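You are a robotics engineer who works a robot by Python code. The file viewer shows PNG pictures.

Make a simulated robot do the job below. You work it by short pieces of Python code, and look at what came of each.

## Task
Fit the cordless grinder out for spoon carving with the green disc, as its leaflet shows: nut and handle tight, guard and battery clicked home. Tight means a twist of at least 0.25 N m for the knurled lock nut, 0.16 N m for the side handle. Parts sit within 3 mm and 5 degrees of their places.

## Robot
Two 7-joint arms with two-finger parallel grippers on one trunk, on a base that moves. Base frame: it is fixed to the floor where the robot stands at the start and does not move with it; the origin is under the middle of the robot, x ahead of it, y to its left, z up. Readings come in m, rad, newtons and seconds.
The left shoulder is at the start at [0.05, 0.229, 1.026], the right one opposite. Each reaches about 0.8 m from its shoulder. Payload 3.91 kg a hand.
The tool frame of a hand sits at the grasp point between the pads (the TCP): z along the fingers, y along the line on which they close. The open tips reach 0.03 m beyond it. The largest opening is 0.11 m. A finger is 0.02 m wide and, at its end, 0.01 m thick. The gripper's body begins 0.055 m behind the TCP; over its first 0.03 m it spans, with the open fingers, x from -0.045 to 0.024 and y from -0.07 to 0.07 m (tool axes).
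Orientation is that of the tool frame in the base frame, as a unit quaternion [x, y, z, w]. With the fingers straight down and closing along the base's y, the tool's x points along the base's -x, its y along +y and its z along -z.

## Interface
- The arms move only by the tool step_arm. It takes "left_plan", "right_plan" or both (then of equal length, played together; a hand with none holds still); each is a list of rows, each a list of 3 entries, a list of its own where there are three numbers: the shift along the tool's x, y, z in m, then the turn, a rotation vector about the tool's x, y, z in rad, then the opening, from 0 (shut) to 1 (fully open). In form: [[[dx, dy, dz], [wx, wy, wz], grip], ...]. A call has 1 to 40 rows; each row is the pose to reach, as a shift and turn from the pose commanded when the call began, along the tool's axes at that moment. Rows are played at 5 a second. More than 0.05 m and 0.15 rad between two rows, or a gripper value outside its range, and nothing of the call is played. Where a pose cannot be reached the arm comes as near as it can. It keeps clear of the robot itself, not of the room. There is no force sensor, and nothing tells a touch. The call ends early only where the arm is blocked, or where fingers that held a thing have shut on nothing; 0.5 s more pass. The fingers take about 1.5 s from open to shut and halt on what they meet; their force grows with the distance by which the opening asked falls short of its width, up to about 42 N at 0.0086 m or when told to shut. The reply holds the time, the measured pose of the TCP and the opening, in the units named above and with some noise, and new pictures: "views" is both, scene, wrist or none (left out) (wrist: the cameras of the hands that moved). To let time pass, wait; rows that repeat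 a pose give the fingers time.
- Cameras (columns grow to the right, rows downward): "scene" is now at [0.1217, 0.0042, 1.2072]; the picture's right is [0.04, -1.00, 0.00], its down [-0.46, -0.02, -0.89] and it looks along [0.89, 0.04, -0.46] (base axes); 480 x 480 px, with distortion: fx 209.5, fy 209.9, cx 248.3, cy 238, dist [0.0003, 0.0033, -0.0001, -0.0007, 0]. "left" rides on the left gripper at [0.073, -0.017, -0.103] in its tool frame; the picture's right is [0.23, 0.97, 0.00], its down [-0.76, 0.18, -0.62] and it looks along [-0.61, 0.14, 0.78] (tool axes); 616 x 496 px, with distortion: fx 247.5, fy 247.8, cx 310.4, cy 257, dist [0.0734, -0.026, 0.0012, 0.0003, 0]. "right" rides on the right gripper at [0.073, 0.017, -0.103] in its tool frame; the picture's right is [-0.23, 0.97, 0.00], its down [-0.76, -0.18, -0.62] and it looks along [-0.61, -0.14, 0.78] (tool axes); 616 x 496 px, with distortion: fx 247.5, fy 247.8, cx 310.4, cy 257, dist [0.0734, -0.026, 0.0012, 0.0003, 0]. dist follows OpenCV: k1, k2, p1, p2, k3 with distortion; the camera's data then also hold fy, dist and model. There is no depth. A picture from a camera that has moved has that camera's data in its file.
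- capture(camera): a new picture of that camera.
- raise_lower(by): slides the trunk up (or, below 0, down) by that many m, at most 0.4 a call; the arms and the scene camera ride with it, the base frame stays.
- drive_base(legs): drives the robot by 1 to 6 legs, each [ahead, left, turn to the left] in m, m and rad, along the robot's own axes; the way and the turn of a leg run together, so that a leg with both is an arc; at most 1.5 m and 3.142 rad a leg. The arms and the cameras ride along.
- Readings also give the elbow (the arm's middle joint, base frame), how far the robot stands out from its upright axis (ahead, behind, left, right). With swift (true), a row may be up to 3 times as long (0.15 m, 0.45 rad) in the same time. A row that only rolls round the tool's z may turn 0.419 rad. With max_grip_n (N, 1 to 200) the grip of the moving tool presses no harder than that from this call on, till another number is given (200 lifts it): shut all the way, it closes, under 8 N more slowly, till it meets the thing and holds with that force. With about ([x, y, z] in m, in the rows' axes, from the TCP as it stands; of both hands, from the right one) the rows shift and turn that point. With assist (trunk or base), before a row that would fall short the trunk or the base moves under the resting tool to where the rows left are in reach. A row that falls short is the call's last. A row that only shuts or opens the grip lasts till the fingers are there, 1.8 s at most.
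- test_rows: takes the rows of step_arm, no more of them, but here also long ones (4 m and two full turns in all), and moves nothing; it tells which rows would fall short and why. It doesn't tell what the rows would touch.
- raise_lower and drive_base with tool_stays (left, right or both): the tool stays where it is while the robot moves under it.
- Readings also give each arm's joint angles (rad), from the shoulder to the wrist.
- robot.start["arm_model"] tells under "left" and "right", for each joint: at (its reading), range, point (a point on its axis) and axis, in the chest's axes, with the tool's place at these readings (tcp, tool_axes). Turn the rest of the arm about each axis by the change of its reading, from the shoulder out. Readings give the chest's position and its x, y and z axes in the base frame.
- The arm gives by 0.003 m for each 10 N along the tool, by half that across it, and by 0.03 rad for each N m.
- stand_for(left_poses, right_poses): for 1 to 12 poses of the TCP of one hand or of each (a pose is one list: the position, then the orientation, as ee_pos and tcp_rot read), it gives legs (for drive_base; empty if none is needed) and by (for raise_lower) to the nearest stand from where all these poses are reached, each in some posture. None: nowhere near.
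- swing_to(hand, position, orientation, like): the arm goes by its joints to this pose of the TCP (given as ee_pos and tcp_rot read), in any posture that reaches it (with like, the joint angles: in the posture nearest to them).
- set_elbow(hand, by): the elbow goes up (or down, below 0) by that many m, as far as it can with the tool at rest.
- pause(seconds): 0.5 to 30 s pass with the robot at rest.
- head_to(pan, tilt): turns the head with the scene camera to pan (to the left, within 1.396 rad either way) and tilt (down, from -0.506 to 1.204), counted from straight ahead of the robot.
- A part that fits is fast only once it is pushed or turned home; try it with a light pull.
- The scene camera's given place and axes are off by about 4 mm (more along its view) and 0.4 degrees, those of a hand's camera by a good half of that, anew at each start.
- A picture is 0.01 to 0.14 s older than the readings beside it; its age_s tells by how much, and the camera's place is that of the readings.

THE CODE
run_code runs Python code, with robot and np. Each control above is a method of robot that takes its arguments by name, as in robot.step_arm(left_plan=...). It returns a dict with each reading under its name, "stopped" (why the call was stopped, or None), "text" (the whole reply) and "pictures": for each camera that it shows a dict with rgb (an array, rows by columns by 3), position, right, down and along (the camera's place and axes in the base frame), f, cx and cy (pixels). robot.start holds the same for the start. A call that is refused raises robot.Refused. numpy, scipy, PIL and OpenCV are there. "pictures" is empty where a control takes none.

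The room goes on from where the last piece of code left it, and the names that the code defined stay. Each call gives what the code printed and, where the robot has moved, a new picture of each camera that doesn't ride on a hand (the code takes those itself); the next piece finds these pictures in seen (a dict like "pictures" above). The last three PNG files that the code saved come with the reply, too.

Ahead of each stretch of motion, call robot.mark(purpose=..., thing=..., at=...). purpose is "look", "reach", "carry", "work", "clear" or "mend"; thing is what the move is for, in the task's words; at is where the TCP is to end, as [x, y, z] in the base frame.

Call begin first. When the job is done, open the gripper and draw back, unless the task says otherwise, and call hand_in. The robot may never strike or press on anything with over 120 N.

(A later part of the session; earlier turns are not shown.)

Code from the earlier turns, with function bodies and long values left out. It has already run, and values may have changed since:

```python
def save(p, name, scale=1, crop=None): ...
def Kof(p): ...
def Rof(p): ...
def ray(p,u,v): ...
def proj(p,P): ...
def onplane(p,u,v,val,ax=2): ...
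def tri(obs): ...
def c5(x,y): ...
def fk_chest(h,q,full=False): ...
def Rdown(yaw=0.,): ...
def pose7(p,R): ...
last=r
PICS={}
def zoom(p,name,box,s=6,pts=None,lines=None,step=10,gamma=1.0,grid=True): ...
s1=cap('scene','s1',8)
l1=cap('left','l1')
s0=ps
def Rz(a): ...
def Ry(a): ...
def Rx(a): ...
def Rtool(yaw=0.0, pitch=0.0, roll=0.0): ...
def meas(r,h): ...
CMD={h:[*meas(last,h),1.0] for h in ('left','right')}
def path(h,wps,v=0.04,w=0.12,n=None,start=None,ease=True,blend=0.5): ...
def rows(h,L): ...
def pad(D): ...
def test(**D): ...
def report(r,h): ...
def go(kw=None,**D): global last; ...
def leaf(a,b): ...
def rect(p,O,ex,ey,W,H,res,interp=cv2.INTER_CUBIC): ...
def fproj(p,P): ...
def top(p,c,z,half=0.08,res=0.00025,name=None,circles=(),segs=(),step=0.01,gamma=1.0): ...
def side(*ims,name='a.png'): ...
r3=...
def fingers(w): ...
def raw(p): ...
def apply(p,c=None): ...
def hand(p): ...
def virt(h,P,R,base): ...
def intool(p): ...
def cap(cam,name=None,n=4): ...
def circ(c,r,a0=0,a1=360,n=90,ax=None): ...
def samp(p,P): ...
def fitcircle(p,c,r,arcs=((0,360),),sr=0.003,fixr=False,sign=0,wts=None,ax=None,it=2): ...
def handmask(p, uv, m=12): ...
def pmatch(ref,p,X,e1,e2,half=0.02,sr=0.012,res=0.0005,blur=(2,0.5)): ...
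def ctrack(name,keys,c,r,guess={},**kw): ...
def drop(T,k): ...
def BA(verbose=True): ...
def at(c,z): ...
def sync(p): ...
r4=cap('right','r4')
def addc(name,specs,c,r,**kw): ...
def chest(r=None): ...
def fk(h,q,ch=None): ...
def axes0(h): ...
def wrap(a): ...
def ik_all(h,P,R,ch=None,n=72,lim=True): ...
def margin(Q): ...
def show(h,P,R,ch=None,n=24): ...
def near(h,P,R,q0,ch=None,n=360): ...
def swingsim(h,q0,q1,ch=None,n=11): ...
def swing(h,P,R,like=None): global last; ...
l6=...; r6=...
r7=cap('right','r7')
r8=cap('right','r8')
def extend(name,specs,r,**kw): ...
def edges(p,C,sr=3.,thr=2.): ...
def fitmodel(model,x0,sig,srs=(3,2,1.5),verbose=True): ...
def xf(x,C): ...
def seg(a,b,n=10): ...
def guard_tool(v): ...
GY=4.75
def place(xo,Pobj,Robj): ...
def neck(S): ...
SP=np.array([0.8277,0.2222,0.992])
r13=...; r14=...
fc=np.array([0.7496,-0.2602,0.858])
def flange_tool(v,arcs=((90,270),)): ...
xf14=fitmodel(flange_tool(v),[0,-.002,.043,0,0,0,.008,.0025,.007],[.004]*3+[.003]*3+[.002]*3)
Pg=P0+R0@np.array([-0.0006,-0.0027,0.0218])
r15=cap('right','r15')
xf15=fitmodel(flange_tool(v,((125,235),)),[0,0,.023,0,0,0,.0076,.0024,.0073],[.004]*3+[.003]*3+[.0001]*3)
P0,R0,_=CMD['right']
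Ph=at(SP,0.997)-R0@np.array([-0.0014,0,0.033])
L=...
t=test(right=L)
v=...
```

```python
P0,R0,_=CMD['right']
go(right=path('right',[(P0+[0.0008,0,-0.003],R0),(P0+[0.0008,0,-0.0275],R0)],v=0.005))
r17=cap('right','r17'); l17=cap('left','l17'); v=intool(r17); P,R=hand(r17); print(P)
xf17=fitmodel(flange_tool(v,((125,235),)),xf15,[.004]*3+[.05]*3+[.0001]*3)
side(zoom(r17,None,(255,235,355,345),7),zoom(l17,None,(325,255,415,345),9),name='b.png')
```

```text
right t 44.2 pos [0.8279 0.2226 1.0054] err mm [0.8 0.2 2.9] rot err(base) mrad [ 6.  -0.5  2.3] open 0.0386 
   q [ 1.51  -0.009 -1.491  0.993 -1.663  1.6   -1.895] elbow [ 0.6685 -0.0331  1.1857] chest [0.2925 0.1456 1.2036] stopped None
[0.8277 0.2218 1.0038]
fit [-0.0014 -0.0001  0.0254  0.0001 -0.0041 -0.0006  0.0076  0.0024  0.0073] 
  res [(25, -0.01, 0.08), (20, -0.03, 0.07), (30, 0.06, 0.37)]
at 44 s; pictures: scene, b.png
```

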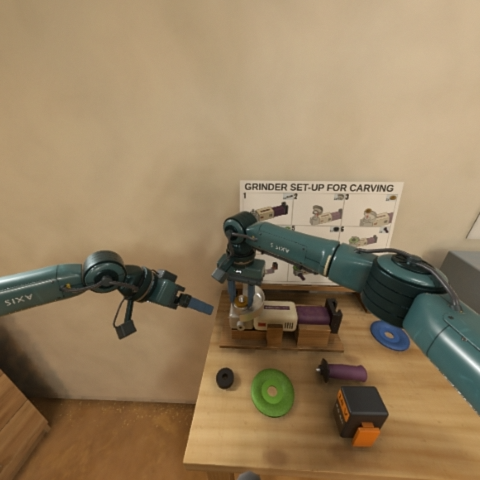

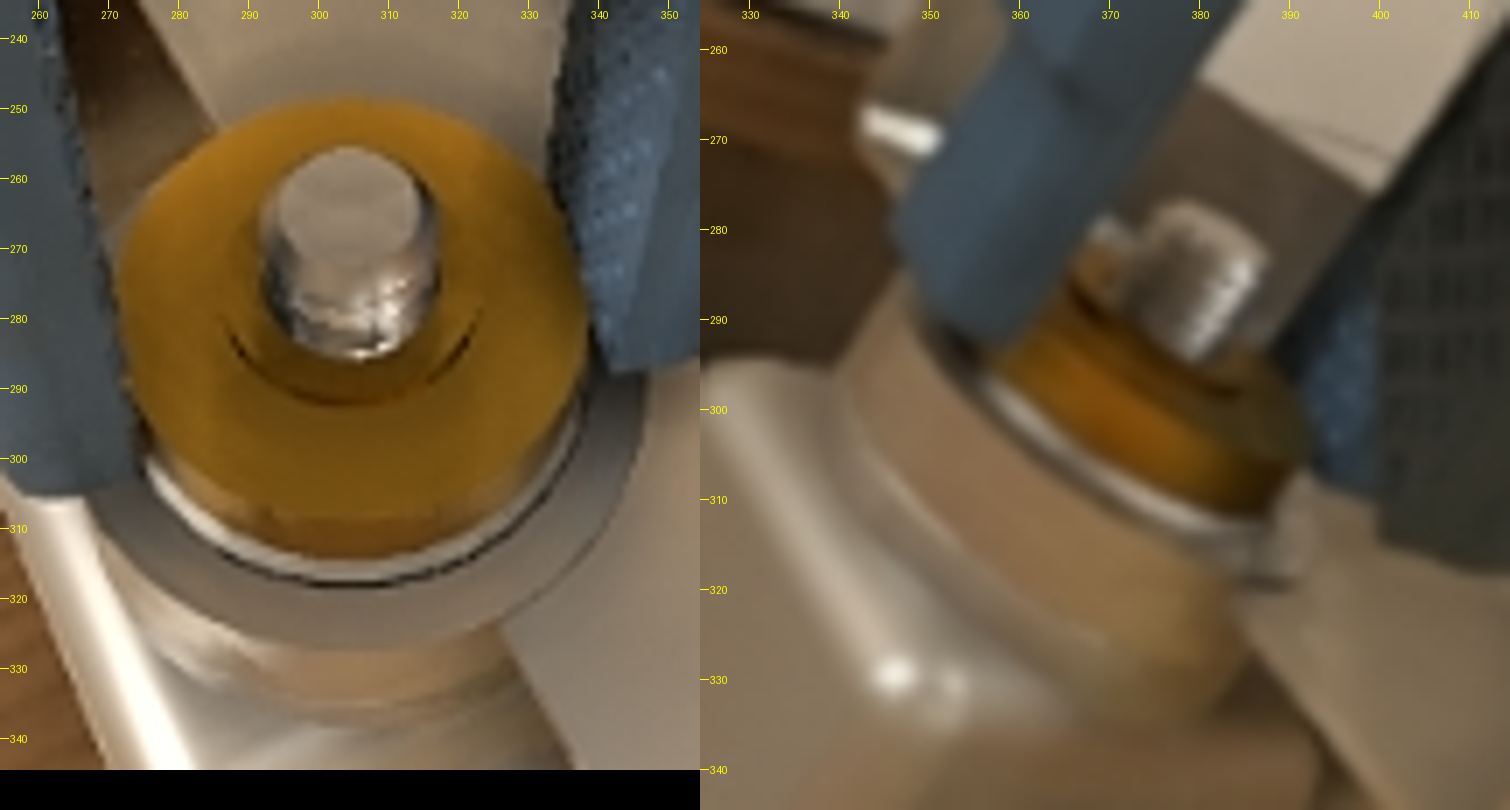

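```python
dc=np.array([0.6832,0.1295,0.853])
mod=[circ(at(dc,.85),.0493),circ(at(dc,.853),.011),circ(at(dc,.858),.0493)]
side(zoom(r7,None,(70,345,190,475),7),zoom(r7,None,(70,345,190,475),7,lines=mod))
side(zoom(s0,None,(195,240,235,270),18),zoom(r3,None,(275,185,365,235),9),name='b.png')
for z in (.850,.853,.856): print(z,fitcircle(r7,at(dc,z),.0493,arcs=((200,310),),sr=.004,sign=-1,wts=[-1,1,0],fixr=True),fitcircle(r7,at(dc,z),.0493,arcs=((20,130),),sr=.004,sign=-1,wts=[-1,1,0],fixr=True))
print(fitcircle(r7,dc,.0493,sr=.004,sign=-1,wts=[-1,1,0]),fitcircle(r7,dc,.011,sr=.002,sign=1,wts=[-1,1,0]),fitcircle(r7,dc,.024,sr=.002))
```

```text
0.85 (array([0.6839, 0.1296, 0.85  ]), 0.0493, np.float64(0.14), 28) (array([0.6853, 0.1337, 0.85  ]), 0.0493, np.float64(0.13), 28)
0.853 (array([0.6835, 0.1285, 0.853 ]), 0.0493, np.float64(0.1), 28) (array([0.6845, 0.1317, 0.853 ]), 0.0493, np.float64(0.12), 28)
0.856 (array([0.6831, 0.1274, 0.856 ]), 0.0493, np.float64(0.11), 28) (array([0.6838, 0.1295, 0.856 ]), 0.0493, np.float64(0.08), 28)
(array([0.6841, 0.1302, 0.853 ]), np.float64(0.050466123584106695), np.float64(0.34), 90) (array([0.6836, 0.1287, 0.853 ]), np.float64(0.010906334483641762), np.float64(0.16), 90) (array([0.6837, 0.1293, 0.853 ]), np.float64(0.02499218932066017), np.float64(0.1), 88)
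at 44 s; pictures: a.png, b.png
```

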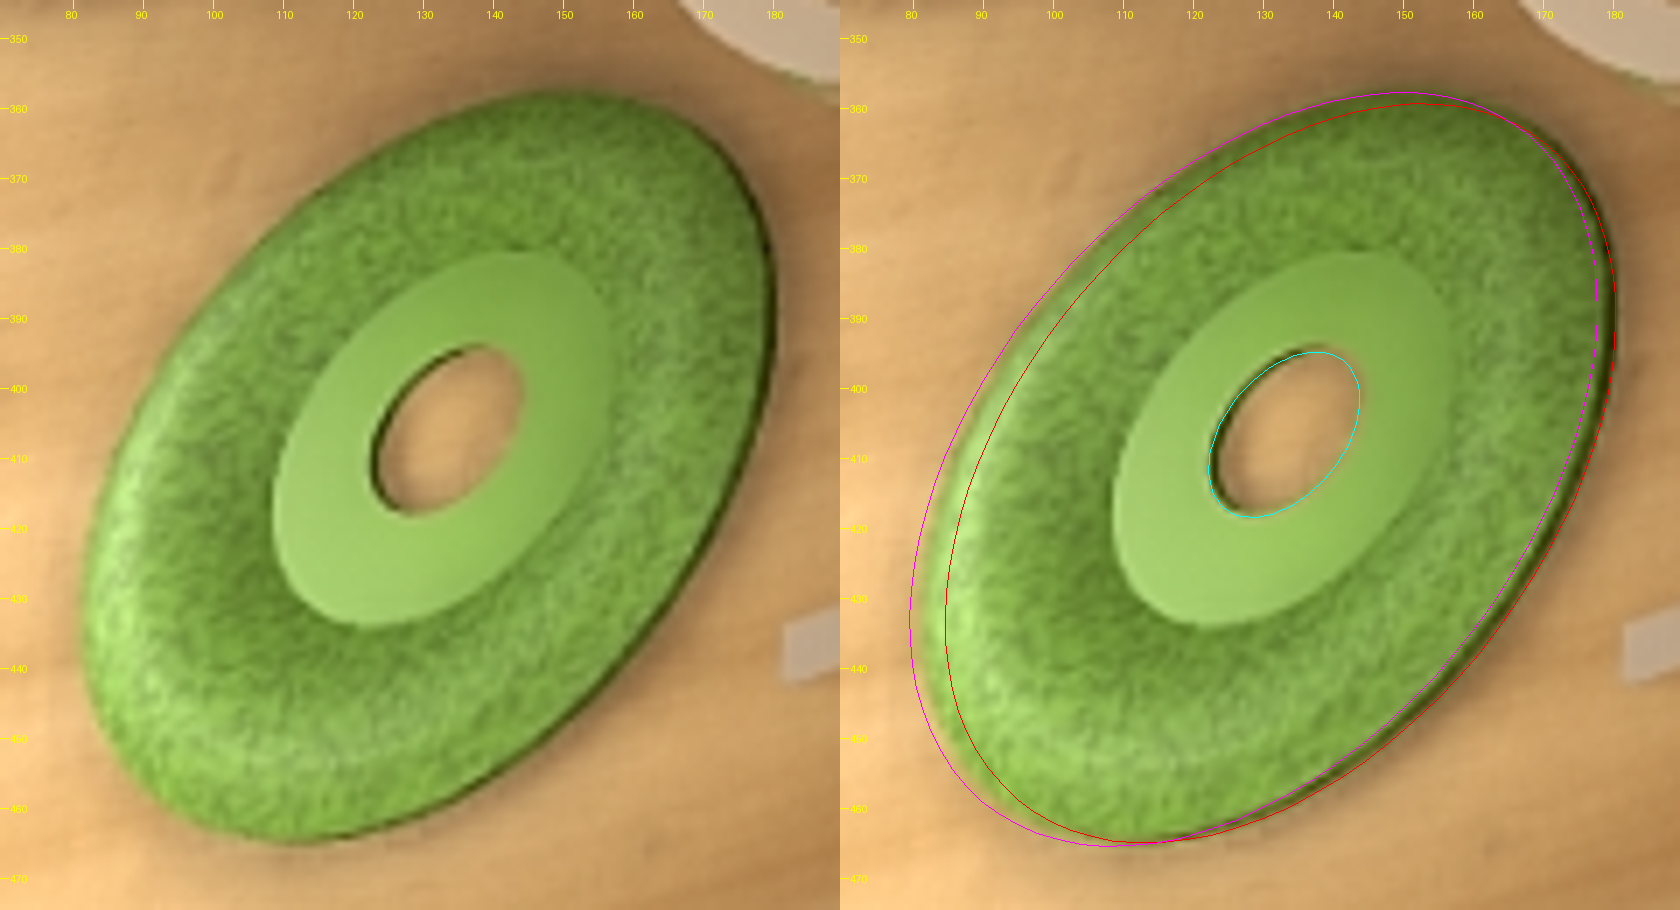

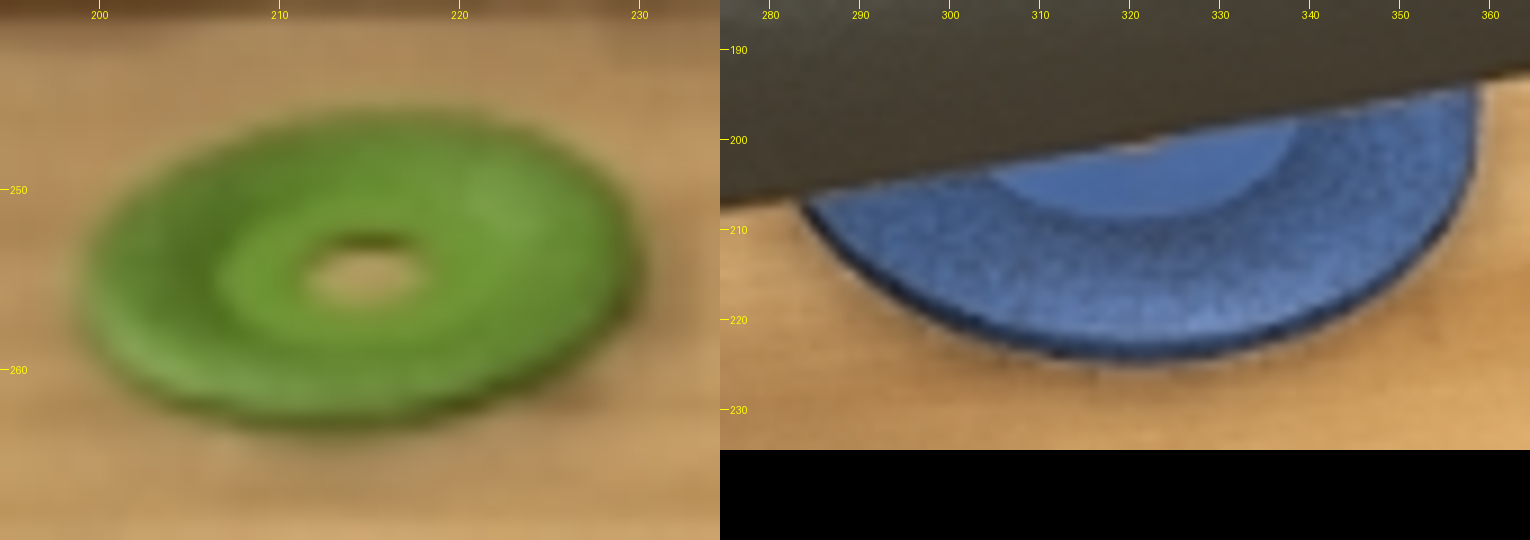

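```python
P0,R0,_=CMD['right']
Rd=Rtool(-70); Pd=at(dc,0.90)+0.012*Rd[:,0]
L1=[(P0+[0,0,0.001],R0,0.47),(P0+[0,0,0.002],R0,0.47)]+path('right',[(P0+[0,0,0.04],R0,0.5)],start=(P0,R0,0.47),n=2)
L2=path('right',[(P0+[-0.02,-0.01,0.055],R0,0.6),(at(Pd,1.0)+[0.01,0,0],Rtool(-60),1.0),(at(Pd,0.95),Rd,1.0),(Pd,Rd,1.0)],start=L1[-1],v=0.035,w=0.13,blend=0.8)
t=test(right=L1+L2)
if 'every row' in t['text']:
    robot.mark(purpose="clear", thing="flange", at=L1[-1][0].tolist())
    go(right=L1)
    l18=cap('left','l18'); r18=cap('right','r18')
    robot.mark(purpose="reach", thing="green disc", at=at(Pd,0.881).tolist())
    go(right=L2)
    r19=cap('right','r19'); l19=cap('left','l19'); print(hand(r19)[0])
    def disc_tool(v,rim=((-50,50),(130,230))):
        def m(x): return [(v,xf(x,C)) for C in [circ([0,0,0],.011,-80,80,20),circ([0,0,0],.025,n=50)]+[circ([0,0,0.001],.05,a,b,25) for a,b in rim]]
        return m
    v=intool(r19); xd=fitmodel(disc_tool(v),[-.012,0,.0475,0,0,0],[.004]*3+[.003]*3,srs=(5,3,2,1.5))
    zoom(v,'a.png',(150,180,450,360),5,lines=[c for _,c in disc_tool(v)(xd)]); zoom(l18,'b.png',(325,255,415,345),9)
```

```text
TEST 17 every row is in reach
right t 45.4 pos [0.8278 0.2248 1.0413] err mm [ 0.7  2.4 -1.2] rot err(base) mrad [ 6.  -0.5  2.3] open 0.0553 
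   q [ 1.569 -0.017 -1.463  0.983 -1.632  1.655 -1.894] elbow [ 0.6655 -0.0306  1.2069] chest [0.2928 0.1458 1.2036] stopped None
right t 48.4 pos [0.6769 0.141  0.9004] err mm [-2.2  0.2  0.4] rot err(base) mrad [2.3 3.3 0.8] open 0.1098 
   q [ 1.278  0.391 -1.609  1.836 -1.871  1.496 -0.382] elbow [ 0.6511 -0.1586  1.1186] chest [0.2928 0.1457 1.2036] stopped None
[0.6764 0.1414 0.9003]
fit [-0.0142  0.0009  0.0484 -0.0021 -0.0723 -0.    ] 
  res [(20, 0.57, 0.57), (50, -0.12, 0.22), (24, -0.12, 0.27), (25, 0.13, 0.13)]
at 48 s; pictures: scene, a.png, b.png
```

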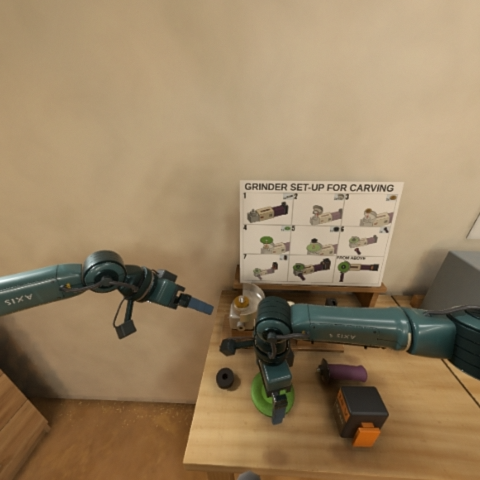

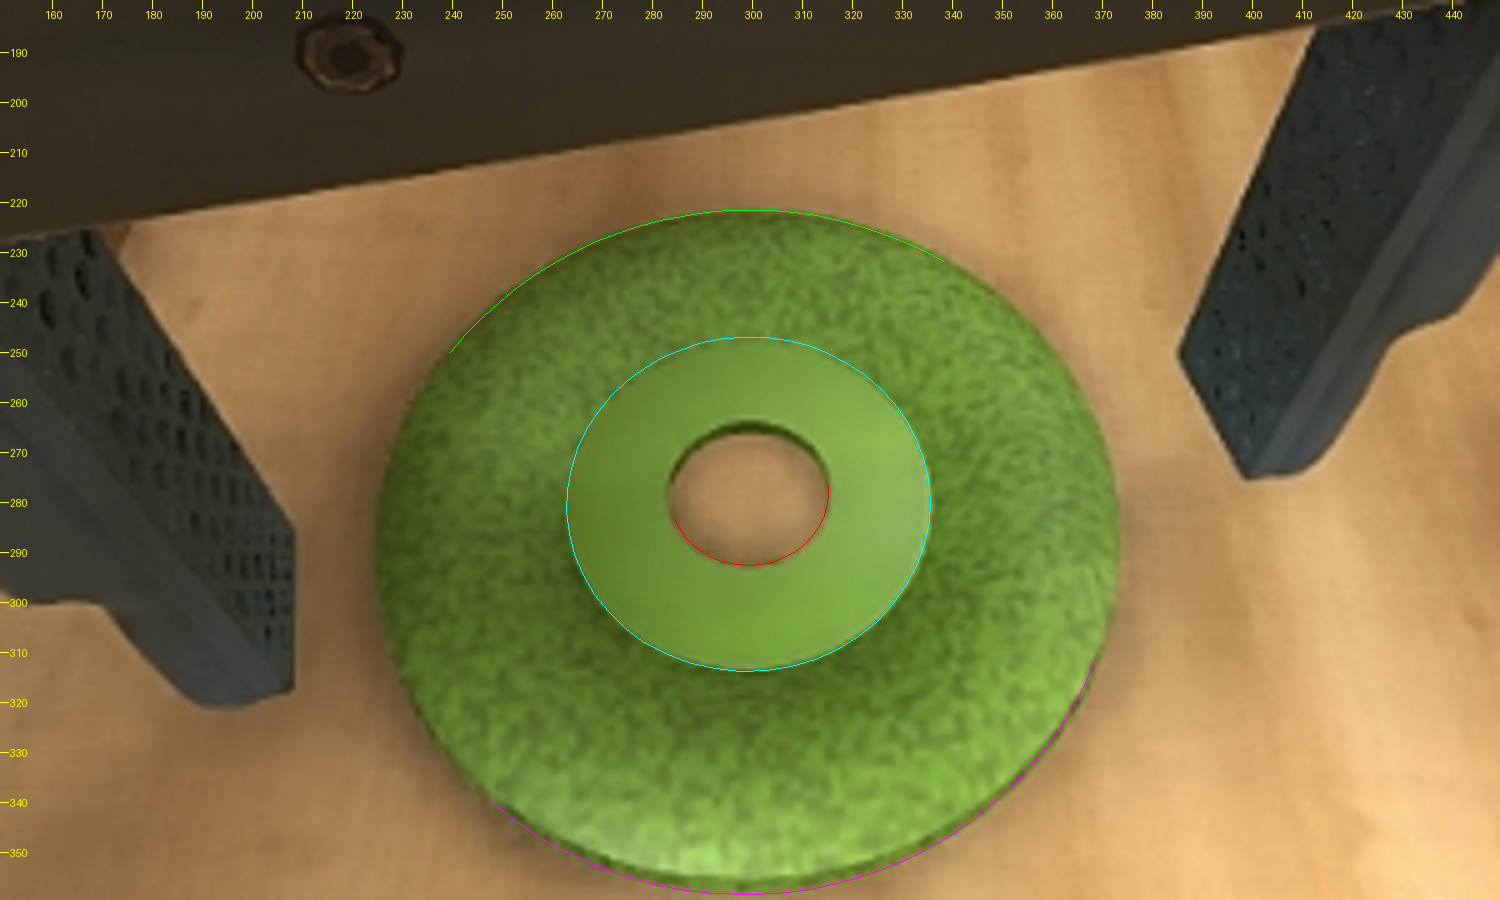

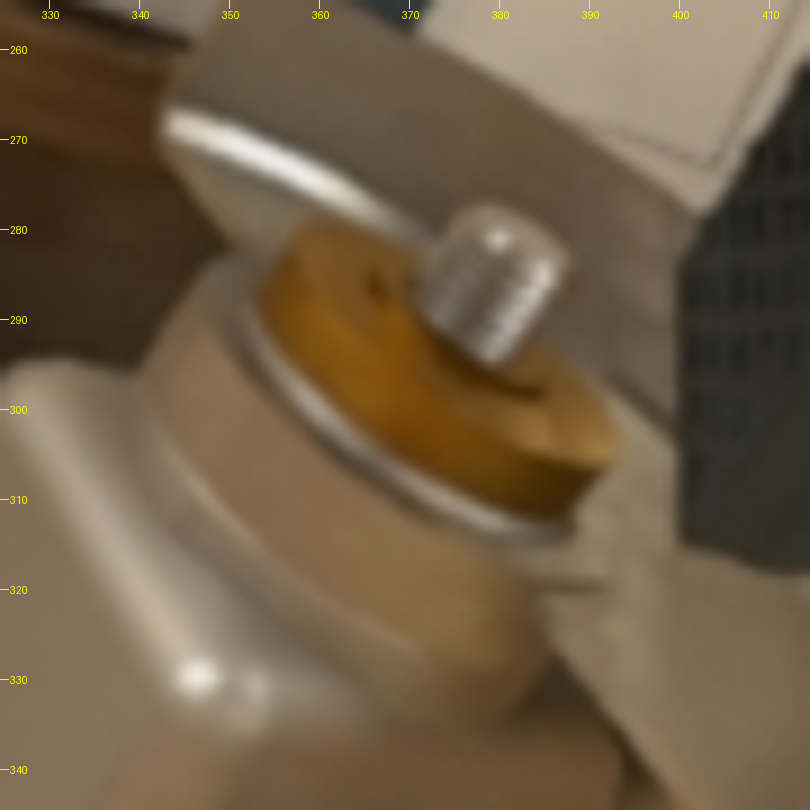

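```python
def disc_tool(v,near=(-60,60),far=(120,240)):
    def m(x): return [(v,xf(x,C)) for C in [circ([0,0,0],x[6],-80,80,20),circ([0,0,0],x[7],n=50),circ([0,0,x[8]],.05,*near,25),circ([0,0,x[9]],.05,*far,25)]]
    return m
v=intool(r19); xd=fitmodel(disc_tool(v,(-85,85),(95,265)),[-.014,0.001,.048,0,0,0,.011,.025,.003,-.001],[.004]*3+[.00001]*3+[.001,.001,.002,.002],srs=(2,1.5,1.2))
zoom(v,'a.png',(210,210,390,370),7,lines=[c for _,c in disc_tool(v)(xd)])
```

```text
fit [-0.0136  0.0009  0.0478 -0.     -0.      0.      0.0114  0.025   0.0005 -0.0023] 
  res [(20, -0.0, 0.09), (50, -0.0, 0.09), (25, 0.01, 0.06), (25, -0.03, 0.19)]
at 48 s; pictures: a.png
```

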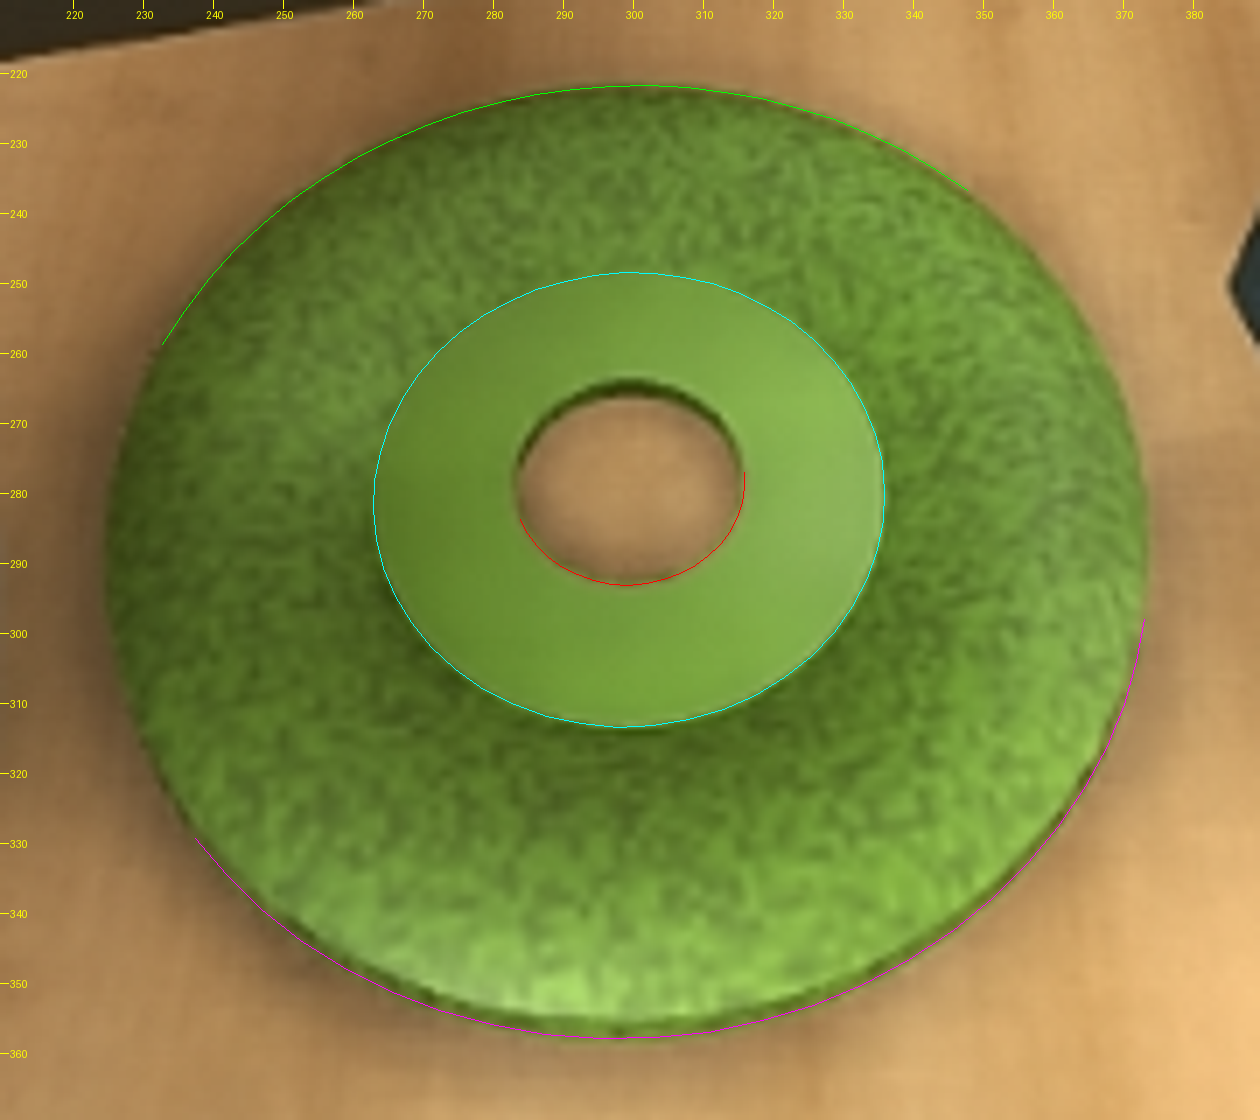

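```python
P0,R0,_=CMD['right']; Pg=P0+R0@np.array([-0.0018,0.0009,0.020])
g=0.0955/0.11
L=path('right',[(Pg,R0,1.0)],n=4)+[(Pg,R0,g),(Pg,R0,g)]
go(dict(max_grip_n=15),right=L)
r20=cap('right','r20'); v=intool(r20); print(hand(r20)[0])
xd20=fitmodel(disc_tool(v,(-50,50),(115,140)),[-.012,0.0,.028,0,0,0,*xd[6:]],[.004]*3+[.03]*3+[.00001]*4,srs=(5,3,2,1.5))
zoom(v,'a.png',(150,180,450,360),5,lines=[c for _,c in disc_tool(v)(xd20)])
```

```text
right t 50.9 pos [0.6796 0.1397 0.8804] err mm [-1.   0.3  0.4] rot err(base) mrad [3.9 2.1 1.9] open 0.0989 
   q [ 1.246  0.393 -1.634  1.806 -1.906  1.461 -0.401] elbow [ 0.6461 -0.1599  1.1059] chest [0.2929 0.1458 1.2036] stopped None
[0.6797 0.1389 0.8798]
fit [-0.0115 -0.0002  0.0291 -0.0218 -0.0146  0.0058  0.0114  0.0251  0.0005 -0.0023] 
  res [(20, 0.29, 0.37), (50, 0.23, 0.28), (24, -0.78, 0.96), (25, 0.01, 0.11)]
at 51 s; pictures: scene, a.png
```

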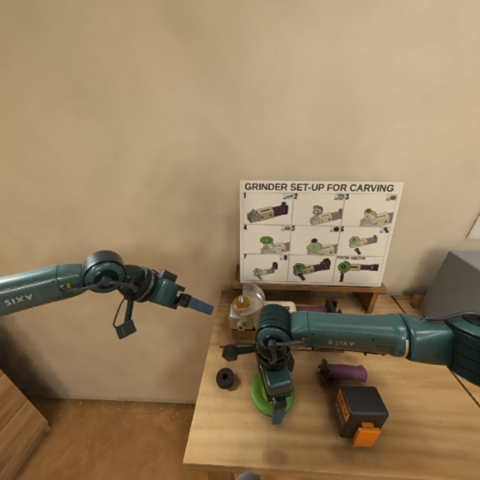

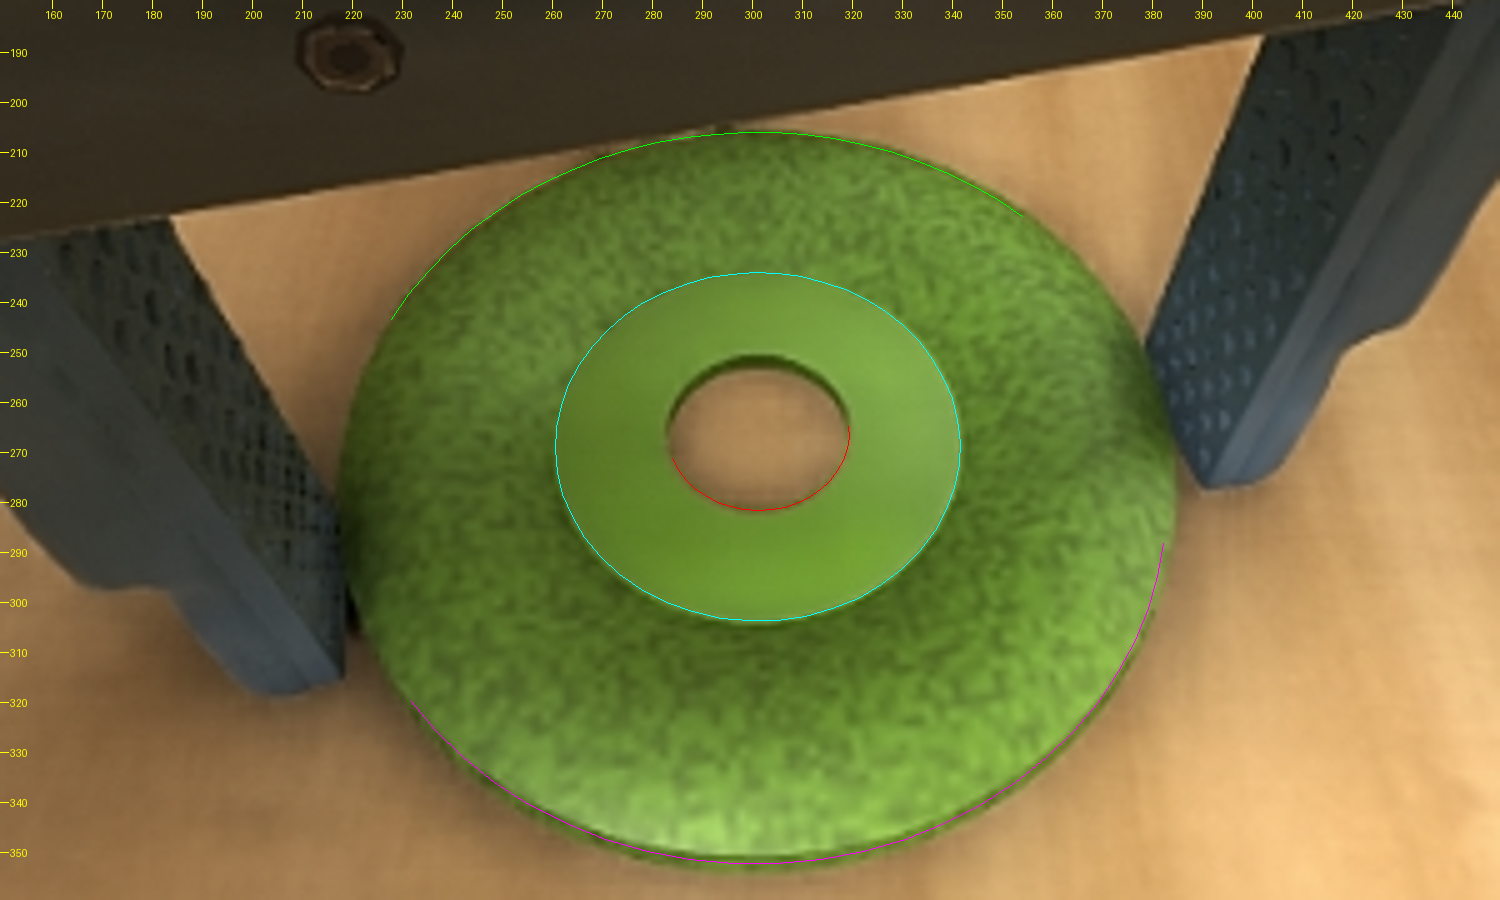

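```python
def discfit(p,x0):
    v=intool(p); return fitmodel(disc_tool(v,(-50,50),(115,140)),x0,[.004]*3+[.05]*3+[.00001]*4,srs=(2,1.5,1.0))
xd20=discfit(r20,[-.011,0.0,.028,0,0,0,*xd[6:]])
P0,R0,_=CMD['right']; Rs_=Rtool(GY-90); Ph=at(SP,1.031)+0.0113*Rs_[:,0]
robot.mark(purpose="carry", thing="green disc", at=at(Ph,1.009).tolist())
go(right=path('right',[(P0+[0,0,0.02],R0)],n=3))
r21=cap('right','r21'); xd21=discfit(r21,xd20)
if last['right_opening']>0.097 and abs(xd21[2]-xd20[2])<0.0015 and np.abs(xd21[3:5]).max()<0.06:
    L=path('right',[(at(P0,1.04)+[0.005,0.005,0],Rtool(-78)),(at(Ph,1.065)+[-0.085,-0.05,0],Rs_),(at(Ph,1.062),Rs_),(Ph,Rs_)],v=0.028,blend=0.8)
    t=test(right=L)
    if 'every row' in t['text']: go(right=L)
r22=cap('right','r22'); l22=cap('left','l22'); xd22=discfit(r22,xd21); print(hand(r22)[0])
v=intool(r22); zoom(v,'a.png',(150,180,450,400),5,lines=[c for _,c in disc_tool(v)(xd22)]); zoom(l22,'b.png',(300,210,480,360),7)
```

```text
fit [-0.0108 -0.0001  0.0282 -0.0078 -0.0203  0.0085  0.0114  0.025   0.0005 -0.0023] 
  res [(20, 0.03, 0.04), (50, 0.06, 0.15), (25, -0.01, 0.23), (25, -0.0, 0.07)]
right t 51.9 pos [0.6801 0.141  0.9012] err mm [-0.5  1.6  1.2] rot err(base) mrad [3.9 2.1 1.9] open 0.0989 
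   q [ 1.278  0.396 -1.607  1.829 -1.869  1.494 -0.394] elbow [ 0.6496 -0.1577  1.1181] chest [0.293  0.1457 1.2036] stopped None
fit [-0.0104  0.      0.0275 -0.0028 -0.0045 -0.0008  0.0114  0.025   0.0005 -0.0023] 
  res [(20, -0.1, 0.1), (50, -0.0, 0.1), (25, 0.0, 0.11), (25, 0.0, 0.1)]
TEST 15 every row is in reach
right t 55.3 pos [0.8276 0.2331 1.0323] err mm [ 0.8 -0.4  1.3] rot err(base) mrad [ 1.5 -1.4  0.6] open 0.0989 
   q [ 1.548 -0.052 -1.45   0.942 -1.66   1.655 -0.588] elbow [ 0.6676 -0.0201  1.1973] chest [0.293  0.1458 1.2036] stopped None
fit [-0.0104  0.0001  0.0275  0.0032 -0.0058 -0.0233  0.0114  0.025   0.0005 -0.0023] 
  res [(20, -0.03, 0.05), (50, -0.02, 0.09), (25, 0.08, 0.12), (25, -0.07, 0.08)]
[0.8271 0.2319 1.0322]
at 55 s; pictures: scene, a.png, b.png
```

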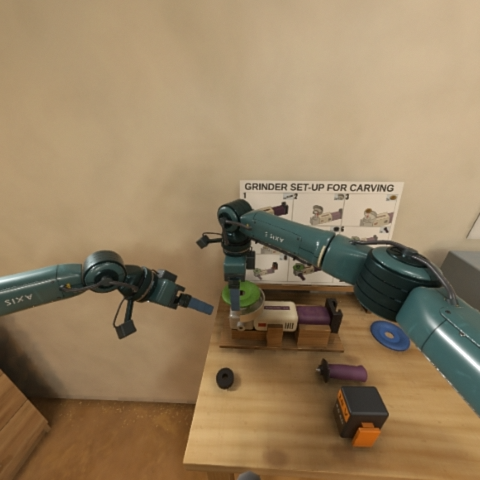

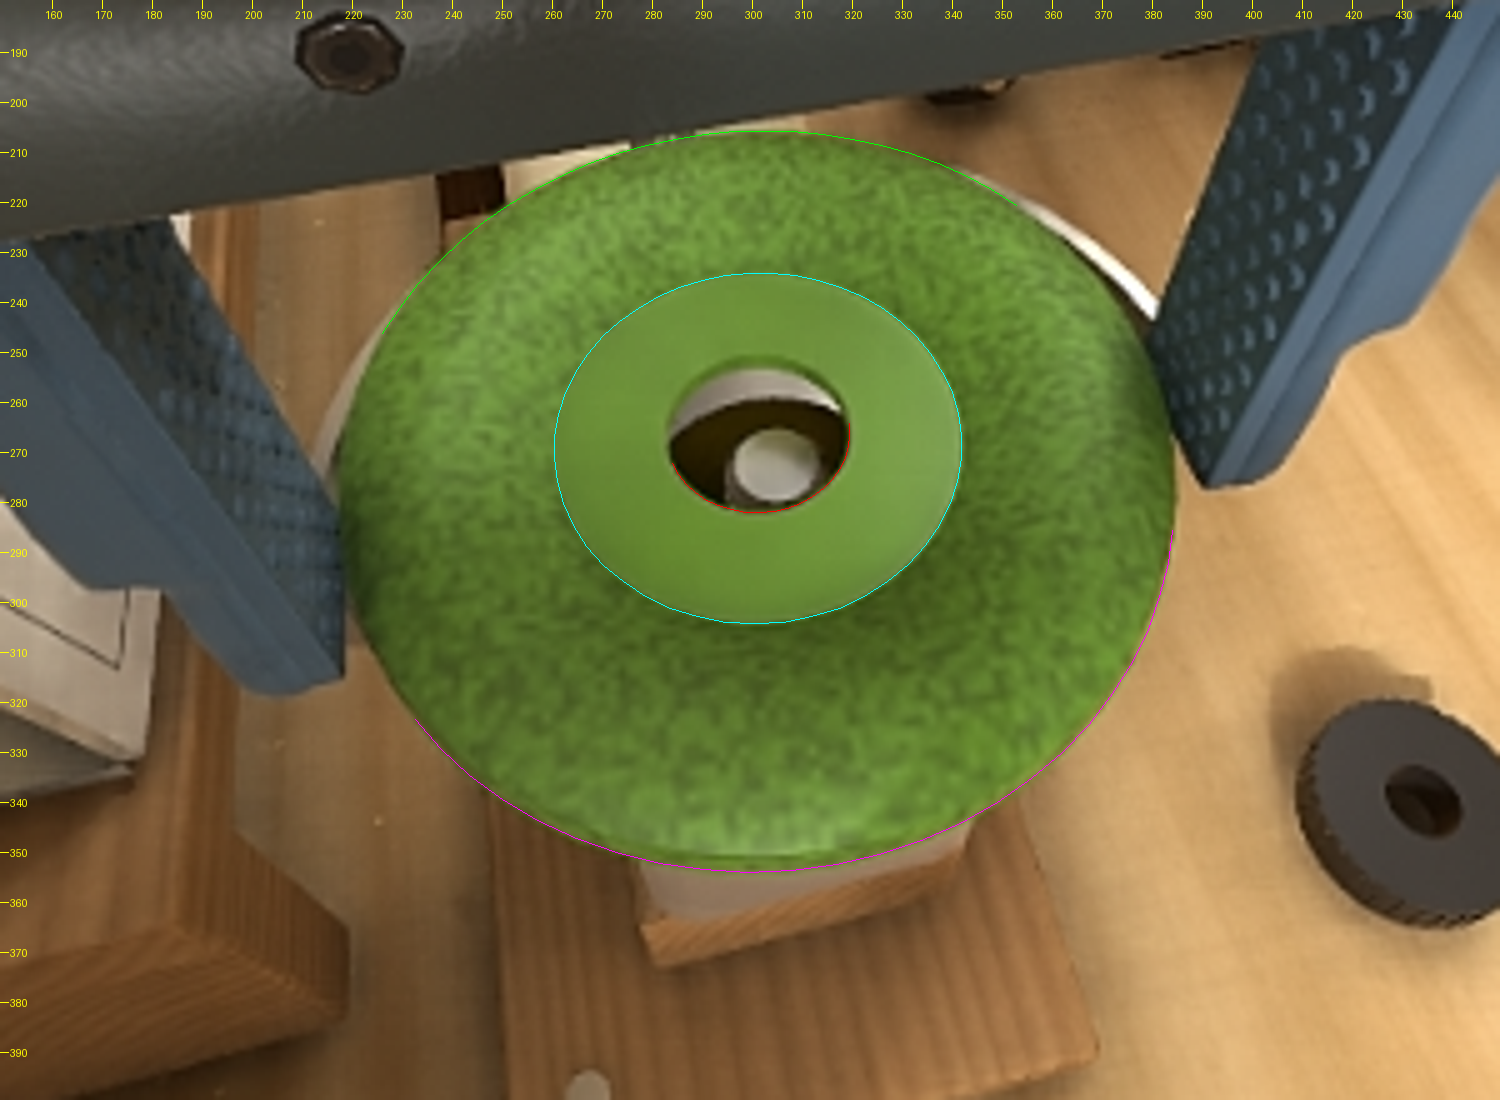

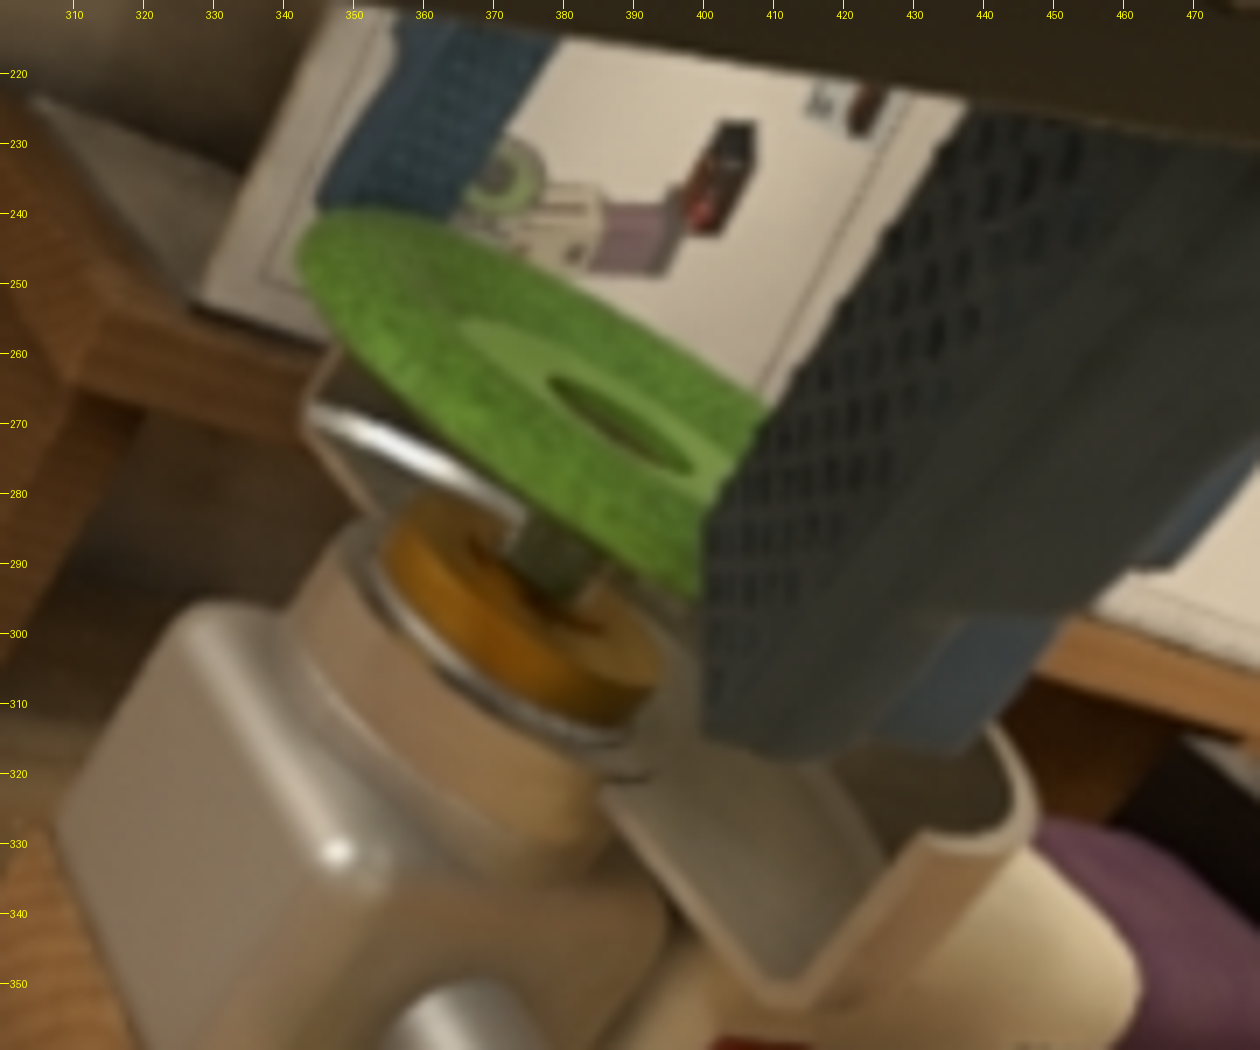

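```python
v=intool(r22); cs=fitcircle(v,onplane(v,304.5,272.6,0.040),0.0056,sr=.001,sign=-1); print(cs)
print(np.array(last['left_ee_pos']),hand(l22)[0],hand(l18)[0])
P0,R0,_=CMD['right']; d=cs[0]-xd22[:3]; d[2]=0; print(d)
Pc=P0+R0@d     # centred
go(right=path('right',[(Pc+R0@[0.0022,0,0.004],R0),(Pc+R0@[0.0022,0,0.013],R0),(Pc+R0@[0.0006,0,0.018],R0)],v=0.005))
r23=cap('right','r23'); l23=cap('left','l23'); xd23=discfit(r23,xd22); print(hand(r23)[0])
v=intool(r23); side(zoom(v,None,(265,230,340,305),10),zoom(l23,None,(320,240,450,350),7))
```

```text
(array([-0.0124, -0.0027,  0.04  ]), np.float64(0.005544898294793289), np.float64(0.04), 90)
[0.7645 0.3463 1.0207] [0.7639 0.347  1.0207] [0.7638 0.3471 1.0209]
[-0.002  -0.0027  0.    ]
right t 56.8 pos [0.8254 0.232  1.0124] err mm [ 1.2  0.2 -0.6] rot err(base) mrad [1.4 1.5 0.6] open 0.0989 
   q [ 1.515 -0.044 -1.468  0.962 -1.676  1.625 -0.576] elbow [ 0.6664 -0.0239  1.1911] chest [0.293  0.1458 1.2036] stopped None
fit [-0.0104  0.0001  0.0275  0.0006 -0.0065 -0.0305  0.0113  0.025   0.0005 -0.0023] 
  res [(20, -0.1, 0.1), (49, -0.0, 0.1), (25, 0.09, 0.12), (25, -0.0, 0.01)]
[0.8235 0.2321 1.0122]
at 57 s; pictures: scene, a.png
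```

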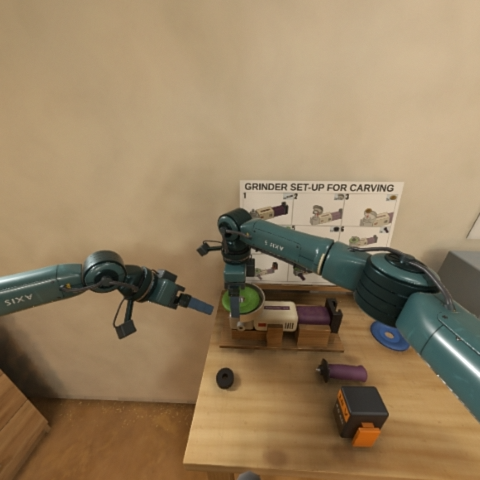

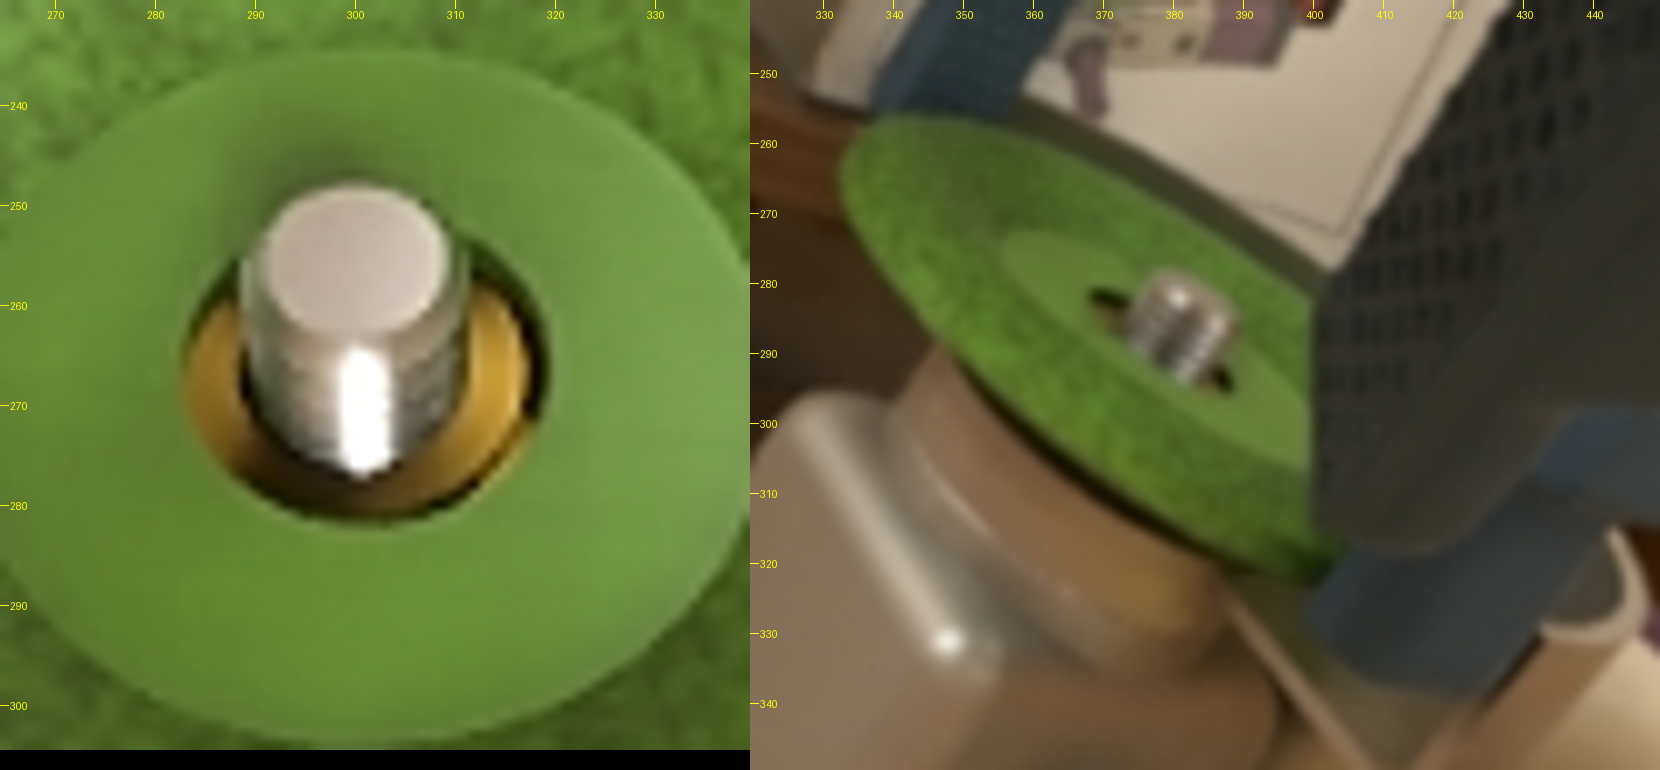

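```python
cs=fitcircle(v,onplane(v,300,255.6,0.0205),0.0056,sr=.001,sign=-1); print(cs)
P0,R0,_=CMD['right']; d=cs[0]-xd23[:3]; d[2]=0; d[0]=max(d[0],-0.0008); print(d)
Pc=P0+R0@d
go(right=path('right',[(Pc,R0),(Pc+[0,0,-0.0045],R0)],v=0.002,blend=0.1))
r24=cap('right','r24'); l24=cap('left','l24'); xd24=discfit(r24,xd23); print(hand(r24)[0])
v=intool(r24); side(zoom(v,None,(265,230,340,305),10),zoom(l24,None,(320,240,450,350),7))
```

```text
(array([-0.0131, -0.    ,  0.0205]), np.float64(0.005555413198048703), np.float64(0.06), 88)
[-0.0008 -0.0001  0.    ]
right t 57.9 pos [0.8234 0.2311 1.0103] err mm [-0.8  0.1  1.8] rot err(base) mrad [ 1.5 -1.4  0.6] open 0.0989 
   q [ 1.51  -0.037 -1.471  0.977 -1.677  1.618 -0.569] elbow [ 0.6663 -0.0231  1.1877] chest [0.2926 0.1458 1.2037] stopped None
fit [-0.0104  0.0001  0.0274 -0.0003 -0.0059 -0.0425  0.0113  0.025   0.0005 -0.0023] 
  res [(20, -0.11, 0.15), (49, -0.01, 0.09), (25, 0.01, 0.11), (25, -0.0, 0.09)]
[0.8243 0.2311 1.009 ]
at 58 s; pictures: scene, a.png
```

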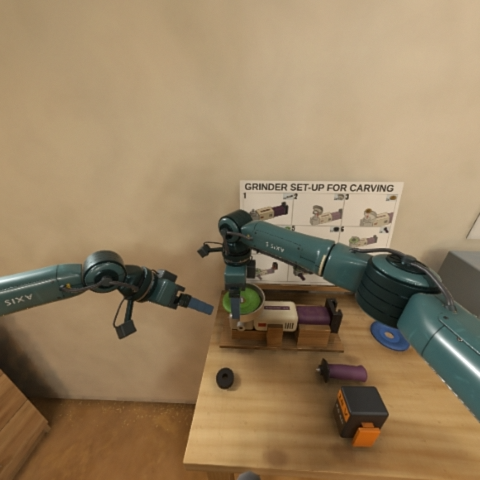

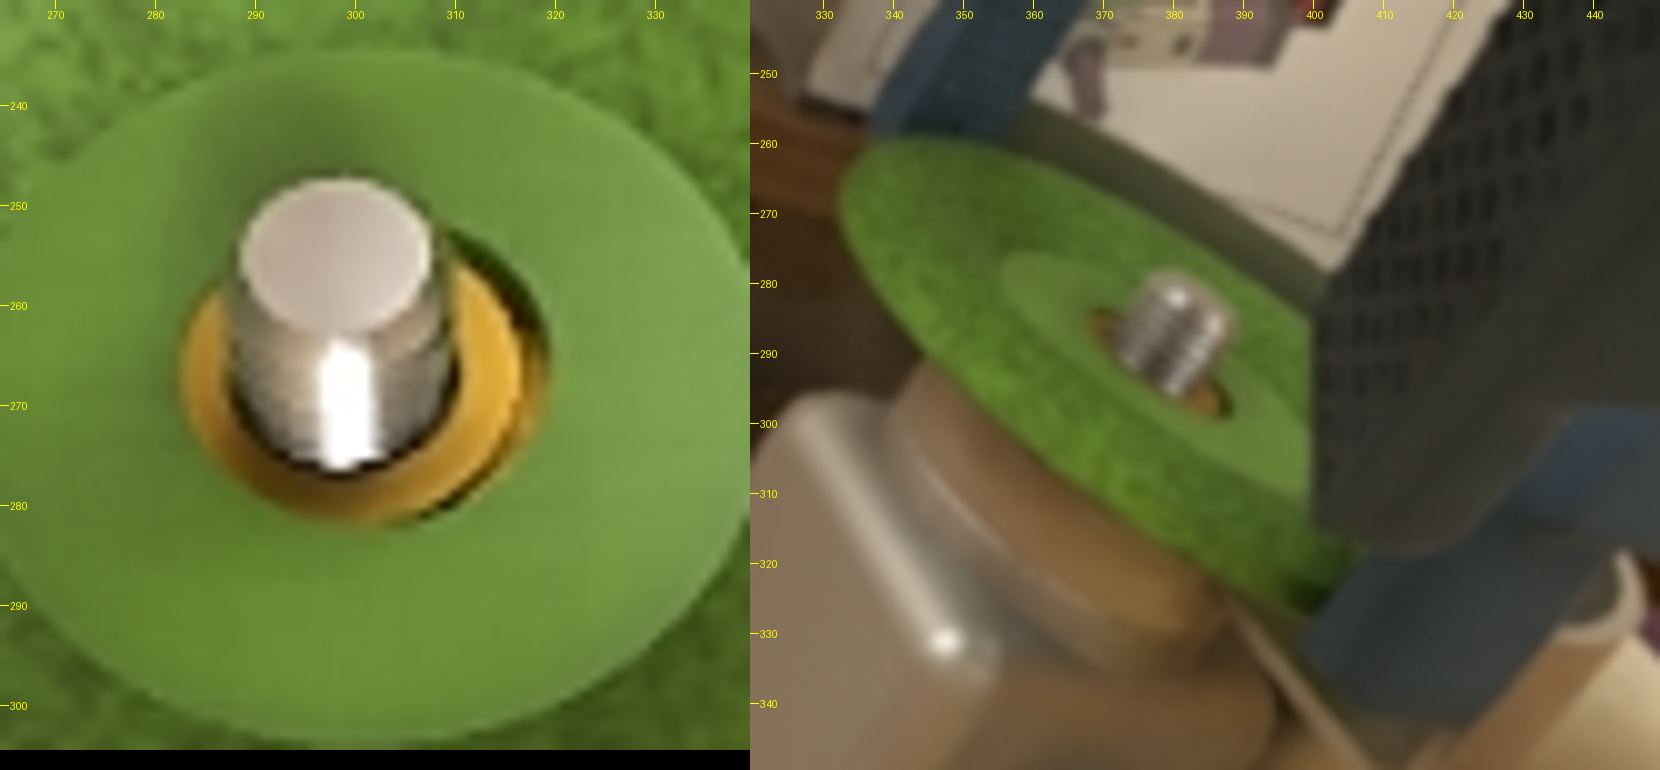

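```python
print('nut',tri([(r22,434,339.7),(r7,20.2,411),(l1,315.3,326),(s1,224.4,376)]))
print('stud',tri([(r8,481.5,453),(r3,34,325),(r6,107,381),(l6,507.5,472.5)]))
side(zoom(r13,None,(480,385,616,496),6),zoom(r3,None,(25,275,135,365),7))
side(zoom(r4,None,(90,205,190,290),7),zoom(r6,None,(95,305,220,400),7),name='b.png')
zoom(l6,'c.png',(480,430,570,496),10)
```

```text
nut (array([0.6955, 0.2428, 0.8651]), [array([0.9, 1.2]), array([-0.2, -0. ]), array([0.1, 0. ]), array([ 0.5, -0.1])])
stud (array([0.7312, 0.0285, 0.8771]), [array([-1.9,  1.1]), array([ 2.8, -0.4]), array([-0.5, -1.2]), array([2.1, 1.1])])
at 58 s; pictures: a.png, b.png, c.png
```

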